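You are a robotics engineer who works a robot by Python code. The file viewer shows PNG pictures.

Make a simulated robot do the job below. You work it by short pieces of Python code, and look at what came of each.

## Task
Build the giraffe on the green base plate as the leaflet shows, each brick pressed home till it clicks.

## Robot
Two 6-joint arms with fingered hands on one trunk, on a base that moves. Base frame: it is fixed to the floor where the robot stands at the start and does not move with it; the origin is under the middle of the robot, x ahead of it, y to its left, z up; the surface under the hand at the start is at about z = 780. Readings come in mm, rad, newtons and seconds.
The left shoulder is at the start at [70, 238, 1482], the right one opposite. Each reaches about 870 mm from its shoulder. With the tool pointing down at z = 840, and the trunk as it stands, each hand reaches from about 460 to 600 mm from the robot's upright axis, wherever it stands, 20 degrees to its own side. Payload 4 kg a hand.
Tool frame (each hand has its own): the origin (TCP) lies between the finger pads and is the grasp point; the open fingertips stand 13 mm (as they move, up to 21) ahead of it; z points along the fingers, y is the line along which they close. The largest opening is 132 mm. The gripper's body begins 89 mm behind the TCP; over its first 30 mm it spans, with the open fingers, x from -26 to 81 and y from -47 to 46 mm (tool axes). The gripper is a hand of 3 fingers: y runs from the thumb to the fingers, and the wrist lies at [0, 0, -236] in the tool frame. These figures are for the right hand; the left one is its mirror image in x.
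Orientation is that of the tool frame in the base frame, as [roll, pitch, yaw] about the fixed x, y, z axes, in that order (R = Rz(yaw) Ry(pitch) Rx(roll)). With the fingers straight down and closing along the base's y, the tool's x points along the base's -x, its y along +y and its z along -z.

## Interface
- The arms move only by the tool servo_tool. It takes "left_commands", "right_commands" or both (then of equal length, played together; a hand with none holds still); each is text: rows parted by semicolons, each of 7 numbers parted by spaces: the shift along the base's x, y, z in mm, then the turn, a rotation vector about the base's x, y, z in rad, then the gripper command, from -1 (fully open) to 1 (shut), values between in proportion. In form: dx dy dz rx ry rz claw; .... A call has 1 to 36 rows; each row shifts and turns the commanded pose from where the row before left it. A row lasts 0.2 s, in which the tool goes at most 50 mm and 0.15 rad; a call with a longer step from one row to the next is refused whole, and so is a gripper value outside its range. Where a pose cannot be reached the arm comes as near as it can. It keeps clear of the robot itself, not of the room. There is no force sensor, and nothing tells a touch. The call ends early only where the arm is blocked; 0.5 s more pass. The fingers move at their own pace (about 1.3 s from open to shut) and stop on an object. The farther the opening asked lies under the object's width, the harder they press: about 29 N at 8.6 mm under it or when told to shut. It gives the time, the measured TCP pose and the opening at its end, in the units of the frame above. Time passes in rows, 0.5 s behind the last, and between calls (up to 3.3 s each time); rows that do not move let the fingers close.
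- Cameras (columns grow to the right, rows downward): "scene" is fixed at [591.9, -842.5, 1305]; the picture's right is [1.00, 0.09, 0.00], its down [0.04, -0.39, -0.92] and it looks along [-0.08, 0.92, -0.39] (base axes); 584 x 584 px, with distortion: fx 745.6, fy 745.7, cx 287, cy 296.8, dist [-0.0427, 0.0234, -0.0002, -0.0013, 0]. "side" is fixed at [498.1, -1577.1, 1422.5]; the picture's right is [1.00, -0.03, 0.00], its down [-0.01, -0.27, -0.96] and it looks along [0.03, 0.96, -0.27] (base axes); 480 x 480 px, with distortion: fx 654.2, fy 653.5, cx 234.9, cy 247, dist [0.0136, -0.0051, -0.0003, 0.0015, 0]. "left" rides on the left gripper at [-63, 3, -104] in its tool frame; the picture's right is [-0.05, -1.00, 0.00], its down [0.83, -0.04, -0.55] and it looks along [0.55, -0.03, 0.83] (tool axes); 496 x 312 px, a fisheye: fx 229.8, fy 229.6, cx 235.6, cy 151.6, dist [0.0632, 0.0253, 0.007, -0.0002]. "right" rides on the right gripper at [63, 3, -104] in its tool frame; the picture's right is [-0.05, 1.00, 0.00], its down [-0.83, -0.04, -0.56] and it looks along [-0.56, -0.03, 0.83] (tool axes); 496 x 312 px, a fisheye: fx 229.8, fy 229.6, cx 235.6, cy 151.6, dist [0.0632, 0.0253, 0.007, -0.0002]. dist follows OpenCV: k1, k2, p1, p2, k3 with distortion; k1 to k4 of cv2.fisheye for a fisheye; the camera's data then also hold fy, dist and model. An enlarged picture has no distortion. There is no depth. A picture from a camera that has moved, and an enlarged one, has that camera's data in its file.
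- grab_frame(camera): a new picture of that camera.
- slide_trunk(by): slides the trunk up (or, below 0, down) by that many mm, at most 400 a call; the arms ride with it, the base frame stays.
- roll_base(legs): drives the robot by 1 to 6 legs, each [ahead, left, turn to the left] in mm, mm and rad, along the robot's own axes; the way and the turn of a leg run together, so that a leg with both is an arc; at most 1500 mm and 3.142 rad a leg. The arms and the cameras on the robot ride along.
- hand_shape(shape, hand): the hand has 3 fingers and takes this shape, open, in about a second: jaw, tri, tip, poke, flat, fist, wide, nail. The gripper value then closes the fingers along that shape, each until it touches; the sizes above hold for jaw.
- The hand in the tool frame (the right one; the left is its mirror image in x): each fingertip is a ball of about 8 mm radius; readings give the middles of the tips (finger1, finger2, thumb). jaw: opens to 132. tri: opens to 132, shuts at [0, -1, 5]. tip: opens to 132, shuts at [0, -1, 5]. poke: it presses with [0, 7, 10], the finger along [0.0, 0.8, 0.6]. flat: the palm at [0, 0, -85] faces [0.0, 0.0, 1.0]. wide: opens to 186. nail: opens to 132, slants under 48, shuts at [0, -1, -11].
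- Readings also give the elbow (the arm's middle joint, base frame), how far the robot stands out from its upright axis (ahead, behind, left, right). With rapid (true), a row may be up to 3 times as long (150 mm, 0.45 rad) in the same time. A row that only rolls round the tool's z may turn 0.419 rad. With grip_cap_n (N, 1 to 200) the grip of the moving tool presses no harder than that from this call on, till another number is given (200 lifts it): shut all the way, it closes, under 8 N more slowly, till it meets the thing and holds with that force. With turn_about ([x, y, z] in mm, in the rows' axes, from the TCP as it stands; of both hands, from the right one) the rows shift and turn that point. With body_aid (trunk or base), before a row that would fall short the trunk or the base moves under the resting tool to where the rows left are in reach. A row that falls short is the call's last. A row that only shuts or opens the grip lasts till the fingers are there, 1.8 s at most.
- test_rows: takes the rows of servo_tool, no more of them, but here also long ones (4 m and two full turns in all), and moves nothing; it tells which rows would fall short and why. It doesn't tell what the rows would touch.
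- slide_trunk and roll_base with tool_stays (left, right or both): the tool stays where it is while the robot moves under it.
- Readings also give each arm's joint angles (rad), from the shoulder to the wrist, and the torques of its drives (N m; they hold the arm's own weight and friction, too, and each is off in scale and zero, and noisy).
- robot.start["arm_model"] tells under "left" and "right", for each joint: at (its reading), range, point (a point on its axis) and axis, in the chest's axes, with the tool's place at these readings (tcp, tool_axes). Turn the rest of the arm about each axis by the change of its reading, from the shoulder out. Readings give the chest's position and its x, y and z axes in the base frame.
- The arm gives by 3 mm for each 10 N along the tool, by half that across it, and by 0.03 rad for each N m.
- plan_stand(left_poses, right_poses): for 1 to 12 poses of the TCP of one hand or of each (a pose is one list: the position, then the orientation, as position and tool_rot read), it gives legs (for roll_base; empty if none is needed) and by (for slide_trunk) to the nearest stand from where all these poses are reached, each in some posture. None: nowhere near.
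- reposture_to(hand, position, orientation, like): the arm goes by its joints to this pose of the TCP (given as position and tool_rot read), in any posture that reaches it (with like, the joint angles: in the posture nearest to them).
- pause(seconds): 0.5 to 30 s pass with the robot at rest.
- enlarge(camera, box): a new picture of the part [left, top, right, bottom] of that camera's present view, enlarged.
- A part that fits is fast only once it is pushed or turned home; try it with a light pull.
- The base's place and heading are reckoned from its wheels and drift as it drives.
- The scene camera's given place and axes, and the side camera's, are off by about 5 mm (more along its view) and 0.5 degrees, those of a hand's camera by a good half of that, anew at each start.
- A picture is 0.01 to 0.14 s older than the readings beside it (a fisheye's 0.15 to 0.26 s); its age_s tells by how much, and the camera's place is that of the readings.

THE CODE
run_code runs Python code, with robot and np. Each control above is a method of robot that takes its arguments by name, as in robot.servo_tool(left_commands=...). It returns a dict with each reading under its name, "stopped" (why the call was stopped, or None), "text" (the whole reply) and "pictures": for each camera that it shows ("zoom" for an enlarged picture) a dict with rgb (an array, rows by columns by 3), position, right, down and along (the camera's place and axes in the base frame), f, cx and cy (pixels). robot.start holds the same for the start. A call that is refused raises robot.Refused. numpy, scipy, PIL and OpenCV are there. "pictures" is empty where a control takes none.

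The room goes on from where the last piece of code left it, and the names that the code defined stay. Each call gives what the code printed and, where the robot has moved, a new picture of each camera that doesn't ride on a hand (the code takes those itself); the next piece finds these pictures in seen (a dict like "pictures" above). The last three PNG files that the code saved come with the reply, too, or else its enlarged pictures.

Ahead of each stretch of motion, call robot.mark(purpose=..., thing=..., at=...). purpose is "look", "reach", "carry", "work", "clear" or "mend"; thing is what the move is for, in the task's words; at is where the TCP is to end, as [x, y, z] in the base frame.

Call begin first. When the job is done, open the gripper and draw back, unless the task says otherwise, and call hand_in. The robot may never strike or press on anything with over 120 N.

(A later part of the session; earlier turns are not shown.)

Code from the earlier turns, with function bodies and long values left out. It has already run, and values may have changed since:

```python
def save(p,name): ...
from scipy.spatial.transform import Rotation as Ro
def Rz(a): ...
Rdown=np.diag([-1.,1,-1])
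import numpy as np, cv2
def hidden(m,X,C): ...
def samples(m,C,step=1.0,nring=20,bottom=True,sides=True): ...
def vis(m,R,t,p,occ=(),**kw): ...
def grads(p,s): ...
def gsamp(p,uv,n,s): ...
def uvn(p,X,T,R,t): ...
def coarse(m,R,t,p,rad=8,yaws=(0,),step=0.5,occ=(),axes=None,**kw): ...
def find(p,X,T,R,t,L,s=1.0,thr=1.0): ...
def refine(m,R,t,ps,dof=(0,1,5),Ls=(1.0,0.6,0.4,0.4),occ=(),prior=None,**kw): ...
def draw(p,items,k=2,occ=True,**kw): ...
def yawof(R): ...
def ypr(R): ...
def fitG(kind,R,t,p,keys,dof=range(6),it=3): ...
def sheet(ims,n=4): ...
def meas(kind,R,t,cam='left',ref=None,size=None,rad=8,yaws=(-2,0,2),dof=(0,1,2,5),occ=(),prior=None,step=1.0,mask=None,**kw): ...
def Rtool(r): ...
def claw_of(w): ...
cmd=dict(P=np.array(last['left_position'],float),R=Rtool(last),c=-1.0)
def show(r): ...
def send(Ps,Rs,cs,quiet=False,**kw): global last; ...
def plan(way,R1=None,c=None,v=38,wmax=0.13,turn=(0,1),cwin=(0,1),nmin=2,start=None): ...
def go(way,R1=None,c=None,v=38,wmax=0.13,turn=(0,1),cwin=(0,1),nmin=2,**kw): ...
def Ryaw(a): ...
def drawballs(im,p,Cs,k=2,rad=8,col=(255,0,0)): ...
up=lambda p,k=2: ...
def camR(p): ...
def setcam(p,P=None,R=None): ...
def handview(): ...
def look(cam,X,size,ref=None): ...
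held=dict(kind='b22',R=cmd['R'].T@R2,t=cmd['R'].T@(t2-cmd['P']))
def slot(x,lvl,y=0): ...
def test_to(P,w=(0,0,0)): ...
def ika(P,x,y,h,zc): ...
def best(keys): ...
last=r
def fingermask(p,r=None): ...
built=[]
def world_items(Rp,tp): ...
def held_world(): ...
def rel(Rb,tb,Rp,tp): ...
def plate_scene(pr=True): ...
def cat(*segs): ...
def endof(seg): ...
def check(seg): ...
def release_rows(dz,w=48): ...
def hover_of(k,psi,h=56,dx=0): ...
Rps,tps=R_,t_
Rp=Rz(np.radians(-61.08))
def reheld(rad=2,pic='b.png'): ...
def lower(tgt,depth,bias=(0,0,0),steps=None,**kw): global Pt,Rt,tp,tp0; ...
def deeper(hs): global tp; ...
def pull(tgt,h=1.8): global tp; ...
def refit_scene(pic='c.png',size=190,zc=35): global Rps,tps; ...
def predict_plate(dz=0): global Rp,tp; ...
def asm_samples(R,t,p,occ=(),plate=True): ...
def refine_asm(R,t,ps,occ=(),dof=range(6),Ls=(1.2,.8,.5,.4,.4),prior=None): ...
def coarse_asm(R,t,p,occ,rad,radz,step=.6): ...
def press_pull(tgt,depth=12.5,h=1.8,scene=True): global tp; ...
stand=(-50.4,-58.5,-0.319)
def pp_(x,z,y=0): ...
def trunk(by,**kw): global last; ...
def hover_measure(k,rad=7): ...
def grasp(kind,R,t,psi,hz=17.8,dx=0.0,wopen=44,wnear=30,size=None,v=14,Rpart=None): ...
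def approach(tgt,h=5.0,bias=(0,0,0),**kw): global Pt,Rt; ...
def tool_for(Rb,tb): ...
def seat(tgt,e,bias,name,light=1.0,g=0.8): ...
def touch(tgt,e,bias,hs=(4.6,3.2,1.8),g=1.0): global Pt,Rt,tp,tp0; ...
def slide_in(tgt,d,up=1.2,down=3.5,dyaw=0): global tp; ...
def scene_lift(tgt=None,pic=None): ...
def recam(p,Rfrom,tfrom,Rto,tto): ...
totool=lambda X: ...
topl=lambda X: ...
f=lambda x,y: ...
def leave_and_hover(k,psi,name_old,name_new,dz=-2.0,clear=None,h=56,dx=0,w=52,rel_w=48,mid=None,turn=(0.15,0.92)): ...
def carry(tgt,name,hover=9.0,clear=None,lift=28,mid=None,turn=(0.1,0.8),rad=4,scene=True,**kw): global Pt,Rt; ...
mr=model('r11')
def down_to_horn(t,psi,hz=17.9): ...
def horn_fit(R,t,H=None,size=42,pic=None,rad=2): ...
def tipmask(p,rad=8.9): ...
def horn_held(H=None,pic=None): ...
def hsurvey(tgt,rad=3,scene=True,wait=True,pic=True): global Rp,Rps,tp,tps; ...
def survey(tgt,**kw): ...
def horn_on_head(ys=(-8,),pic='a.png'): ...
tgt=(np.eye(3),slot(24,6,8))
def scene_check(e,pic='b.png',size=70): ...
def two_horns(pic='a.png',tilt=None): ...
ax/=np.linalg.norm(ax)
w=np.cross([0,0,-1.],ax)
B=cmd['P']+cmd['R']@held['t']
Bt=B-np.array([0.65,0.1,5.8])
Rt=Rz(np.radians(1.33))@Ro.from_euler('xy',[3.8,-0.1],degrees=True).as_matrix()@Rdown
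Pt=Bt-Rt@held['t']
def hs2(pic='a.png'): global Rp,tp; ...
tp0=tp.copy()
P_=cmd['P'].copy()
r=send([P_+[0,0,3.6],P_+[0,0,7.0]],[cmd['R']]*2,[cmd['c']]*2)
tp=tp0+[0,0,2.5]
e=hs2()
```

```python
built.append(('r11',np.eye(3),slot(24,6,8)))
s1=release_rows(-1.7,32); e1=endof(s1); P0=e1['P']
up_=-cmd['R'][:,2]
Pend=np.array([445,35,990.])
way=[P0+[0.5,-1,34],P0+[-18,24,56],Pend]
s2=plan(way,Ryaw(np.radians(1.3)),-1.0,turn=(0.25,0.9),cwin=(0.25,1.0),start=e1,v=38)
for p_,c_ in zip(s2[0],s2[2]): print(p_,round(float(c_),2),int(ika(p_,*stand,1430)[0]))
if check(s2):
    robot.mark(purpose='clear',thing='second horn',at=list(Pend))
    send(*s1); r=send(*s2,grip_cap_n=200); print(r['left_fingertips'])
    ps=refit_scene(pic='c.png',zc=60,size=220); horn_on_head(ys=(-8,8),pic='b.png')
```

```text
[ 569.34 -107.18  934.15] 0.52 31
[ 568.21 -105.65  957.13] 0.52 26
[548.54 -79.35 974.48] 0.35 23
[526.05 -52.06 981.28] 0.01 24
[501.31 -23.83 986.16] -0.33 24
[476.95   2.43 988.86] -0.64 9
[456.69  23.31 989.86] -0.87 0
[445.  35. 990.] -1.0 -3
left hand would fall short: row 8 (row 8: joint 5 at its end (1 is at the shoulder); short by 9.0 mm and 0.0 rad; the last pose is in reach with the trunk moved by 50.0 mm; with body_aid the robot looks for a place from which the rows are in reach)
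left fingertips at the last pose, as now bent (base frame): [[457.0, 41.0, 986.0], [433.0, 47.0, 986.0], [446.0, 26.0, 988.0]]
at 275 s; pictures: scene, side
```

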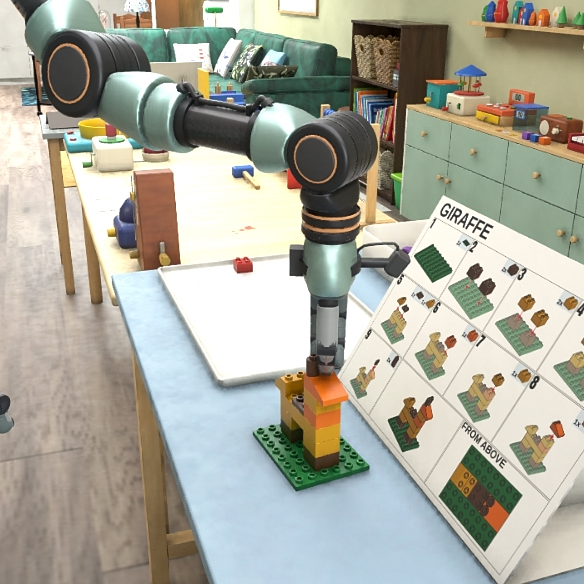

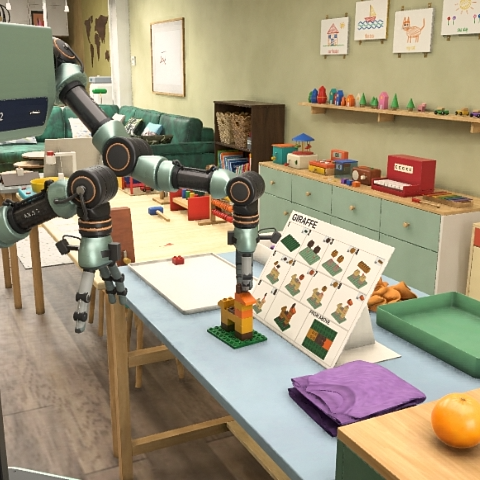

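```python
Pend=np.array([470,110,965.])
way=[P0+[0.5,-1,34],P0+[-18,26,52],Pend]
s2=plan(way,Ryaw(np.radians(1.3)),-1.0,turn=(0.22,0.9),cwin=(0.25,1.0),start=e1,v=38)
for p_,c_ in zip(s2[0],s2[2]): print(p_,round(float(c_),2),int(ika(p_,*stand,1430)[0]))
if check(s2):
    robot.mark(purpose='clear',thing='second horn',at=list(Pend))
    send(*s1); r=send(*s2,grip_cap_n=200); print(r['left_fingertips'])
    ps=refit_scene(pic='c.png',zc=60,size=220); horn_on_head(ys=(-8,8),pic='b.png')
```

```text
[ 569.31 -107.12  932.65] 0.52 32
[ 569.36 -107.27  952.65] 0.52 27
[553.77 -85.02 969.01] 0.52 24
[537.63 -56.35 969.58] 0.28 31
[521.33 -24.56 969.43] 0.01 43
[505.82   9.05 968.98] -0.26 35
[492.27  42.31 968.14] -0.52 29
[481.48  72.48 966.99] -0.74 28
[473.97  96.24 965.8 ] -0.91 31
[470. 110. 965.] -1.0 35
t 276.6 stop None P [568.6, -106.1, 917.6] ypr [3.59 0.   1.58] open 32.8 | meas-cmd [-0.33  0.26  0.01] [-0.22  0.09  0.25] | chest z 1430.5
t 279.5 stop None P [468.7, 110.8, 967.7] ypr [0.03 0.23 1.29] open 131.1 | meas-cmd [-1.3  0.8  2.7] [ 0.03  0.23 -0.01] | chest z 1429.7
[[-11.0, 74.1, 5.6], [11.8, 73.5, 5.6], [0.1, -75.5, 3.5]]
scene plate [546.36 -78.07 774.7 ] [ -0.51  -0.12 -60.27] 0.9
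    b22 [-32.     0.     6.25] dx,dz [0.01 0.5 ] 0.97
    b22 [32.    0.    6.25] dx,dz [0.08 0.4 ] 0.9
    b22 [-32.     0.    25.45] dx,dz [0.03 0.43] 0.92
    b22 [32.    0.   25.45] dx,dz [0.1  0.31] 0.88
    b26 [ 0.    0.   44.65] dx,dz [0.1  0.16] 0.86
    s22 [-48.     0.    63.85] dx,dz [0.05 0.48] 0.91
    p22 [ 0.    0.   63.85] dx,dz [0.23 0.41] 0.88
    b22 [32.    0.   63.85] dx,dz [0.25 0.55] 0.83
    b22 [32.    0.   83.05] dx,dz [0.11 0.62] 0.97
    s23 [ 40.     0.   102.25] dx,dz [0.26 0.58] 0.84
    r11 [ 24.    -8.   121.45] dx,dz [0.45 0.3 ] 0.69
    r11 [ 24.     8.   121.45] dx,dz [0.25 0.32] 0.64
head moved [0.32 0.02 0.45] [-0.13 -0.14  0.02] 0.87
horn -8 dx,dz [ 0.13 -0.44] 0.83
horn 8 dx,dz [ 0.03 -0.35] 0.78
at 280 s; pictures: scene, side, c.png, b.png
```

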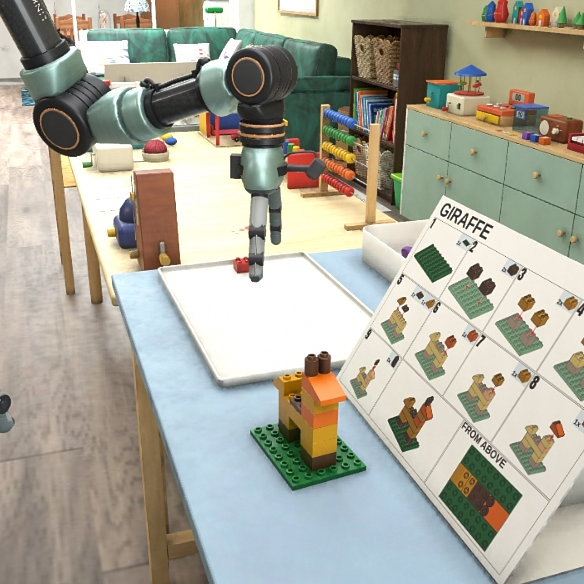

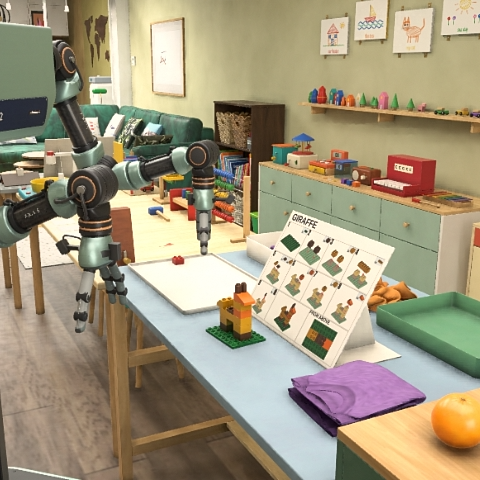

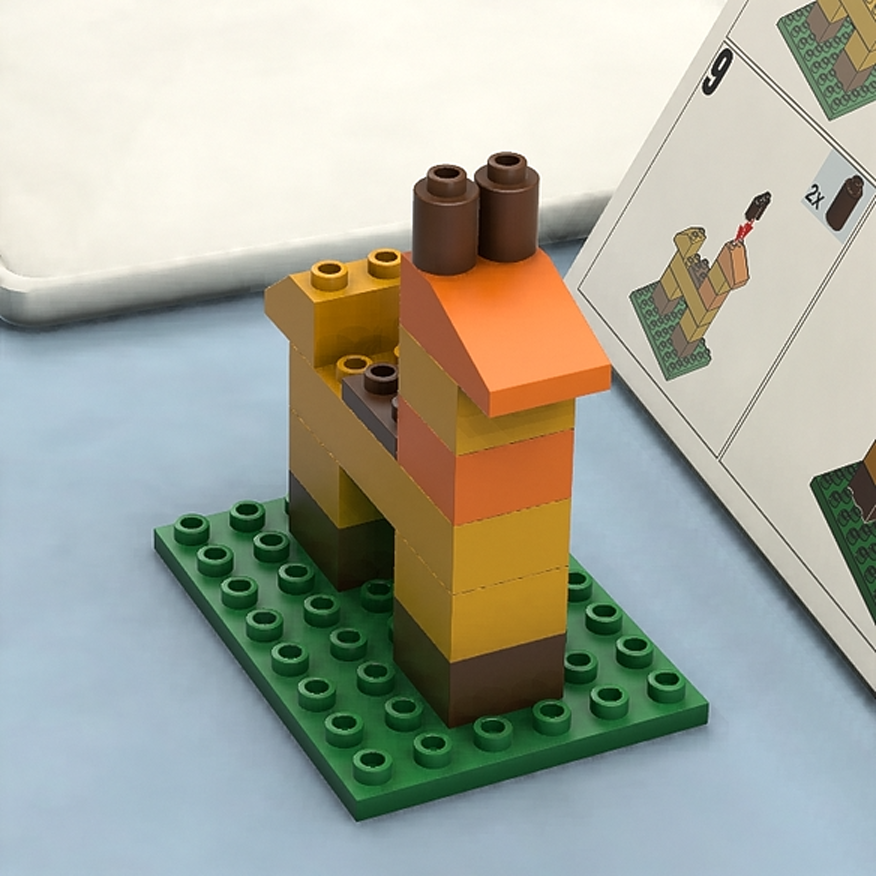

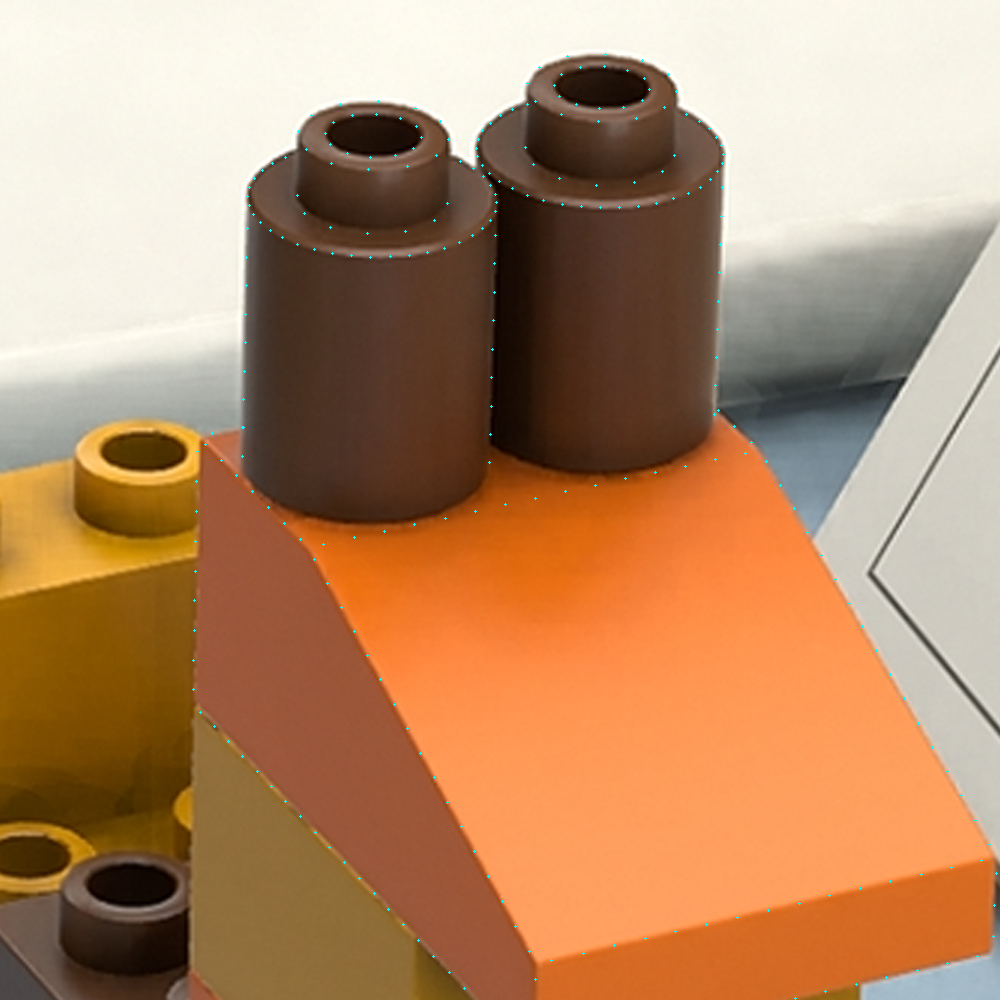

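```python
now={c:robot.grab_frame(camera=c)['pictures'][c]['rgb'] for c in ('scene','side')}
st={c:robot.start['pictures'][c]['rgb'] for c in ('scene','side')}
save(np.hstack([st['scene'],now['scene']]),'a.png'); save(np.hstack([st['side'],now['side']]),'b.png')
z1=robot.enlarge(camera='side',box=[195,272,285,362])['pictures']['zoom']['rgb']
z2=robot.enlarge(camera='scene',box=[370,380,460,470])['pictures']['zoom']['rgb']
save(np.hstack([cv2.resize(z1,(584,584),interpolation=cv2.INTER_CUBIC),z2]),'c.png')
print(last['right_opening'] if 'right_opening' in last else None, last['left_opening'])
```

```text
132.1 131.1
at 280 s; pictures: a.png, b.png, c.png
```

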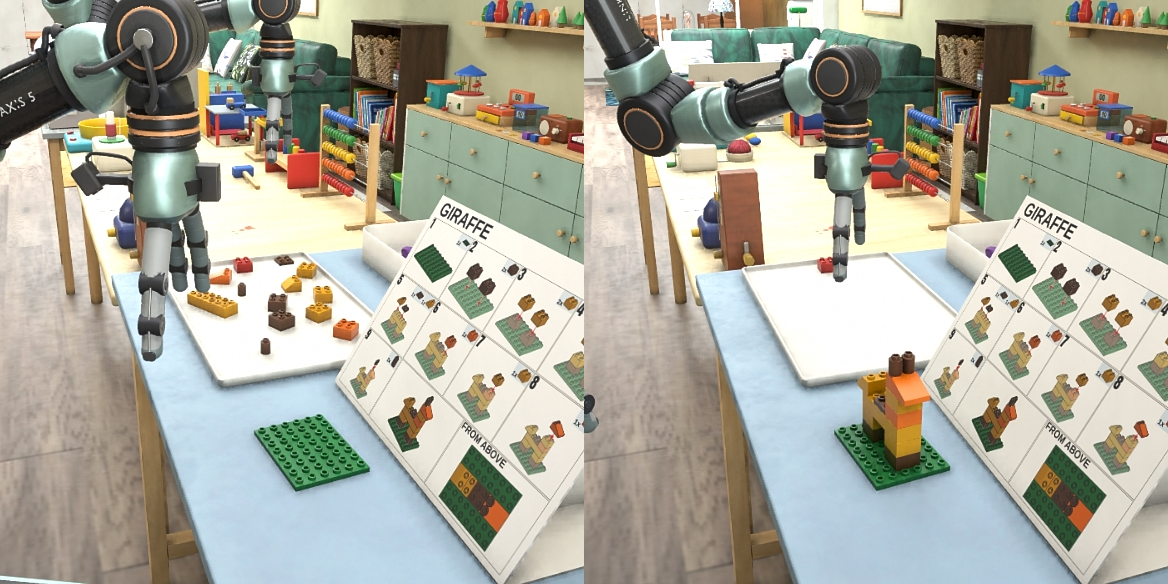

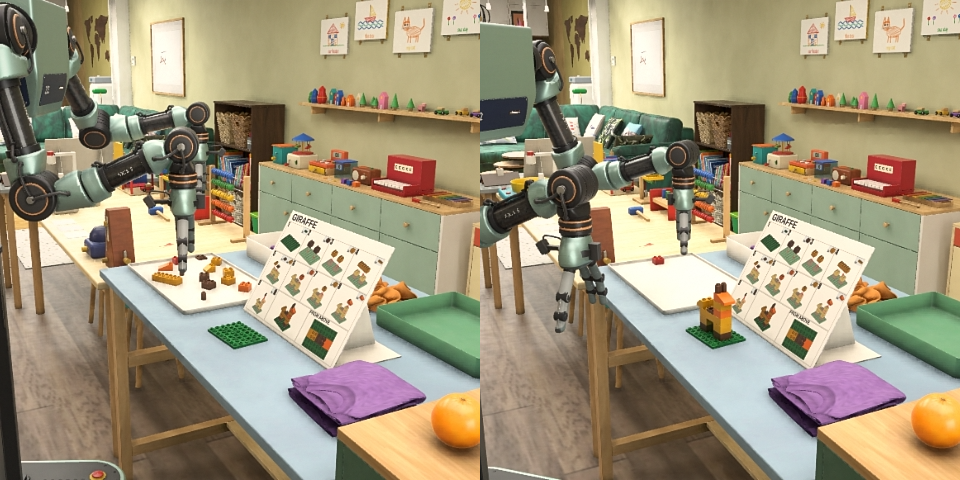

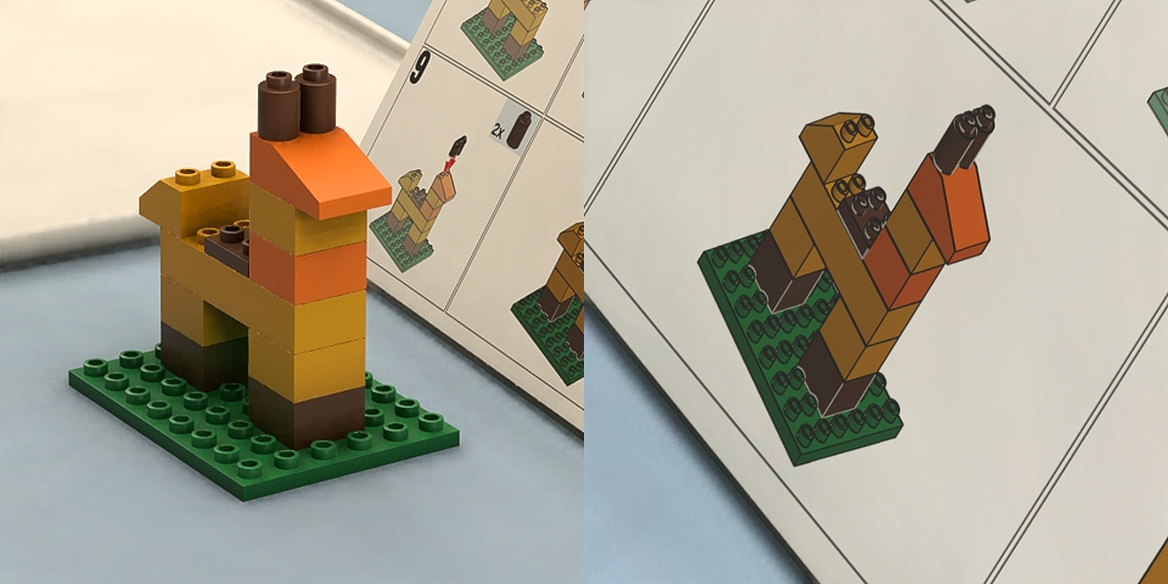

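Request:
hand_in()

```text
Handed in.
```

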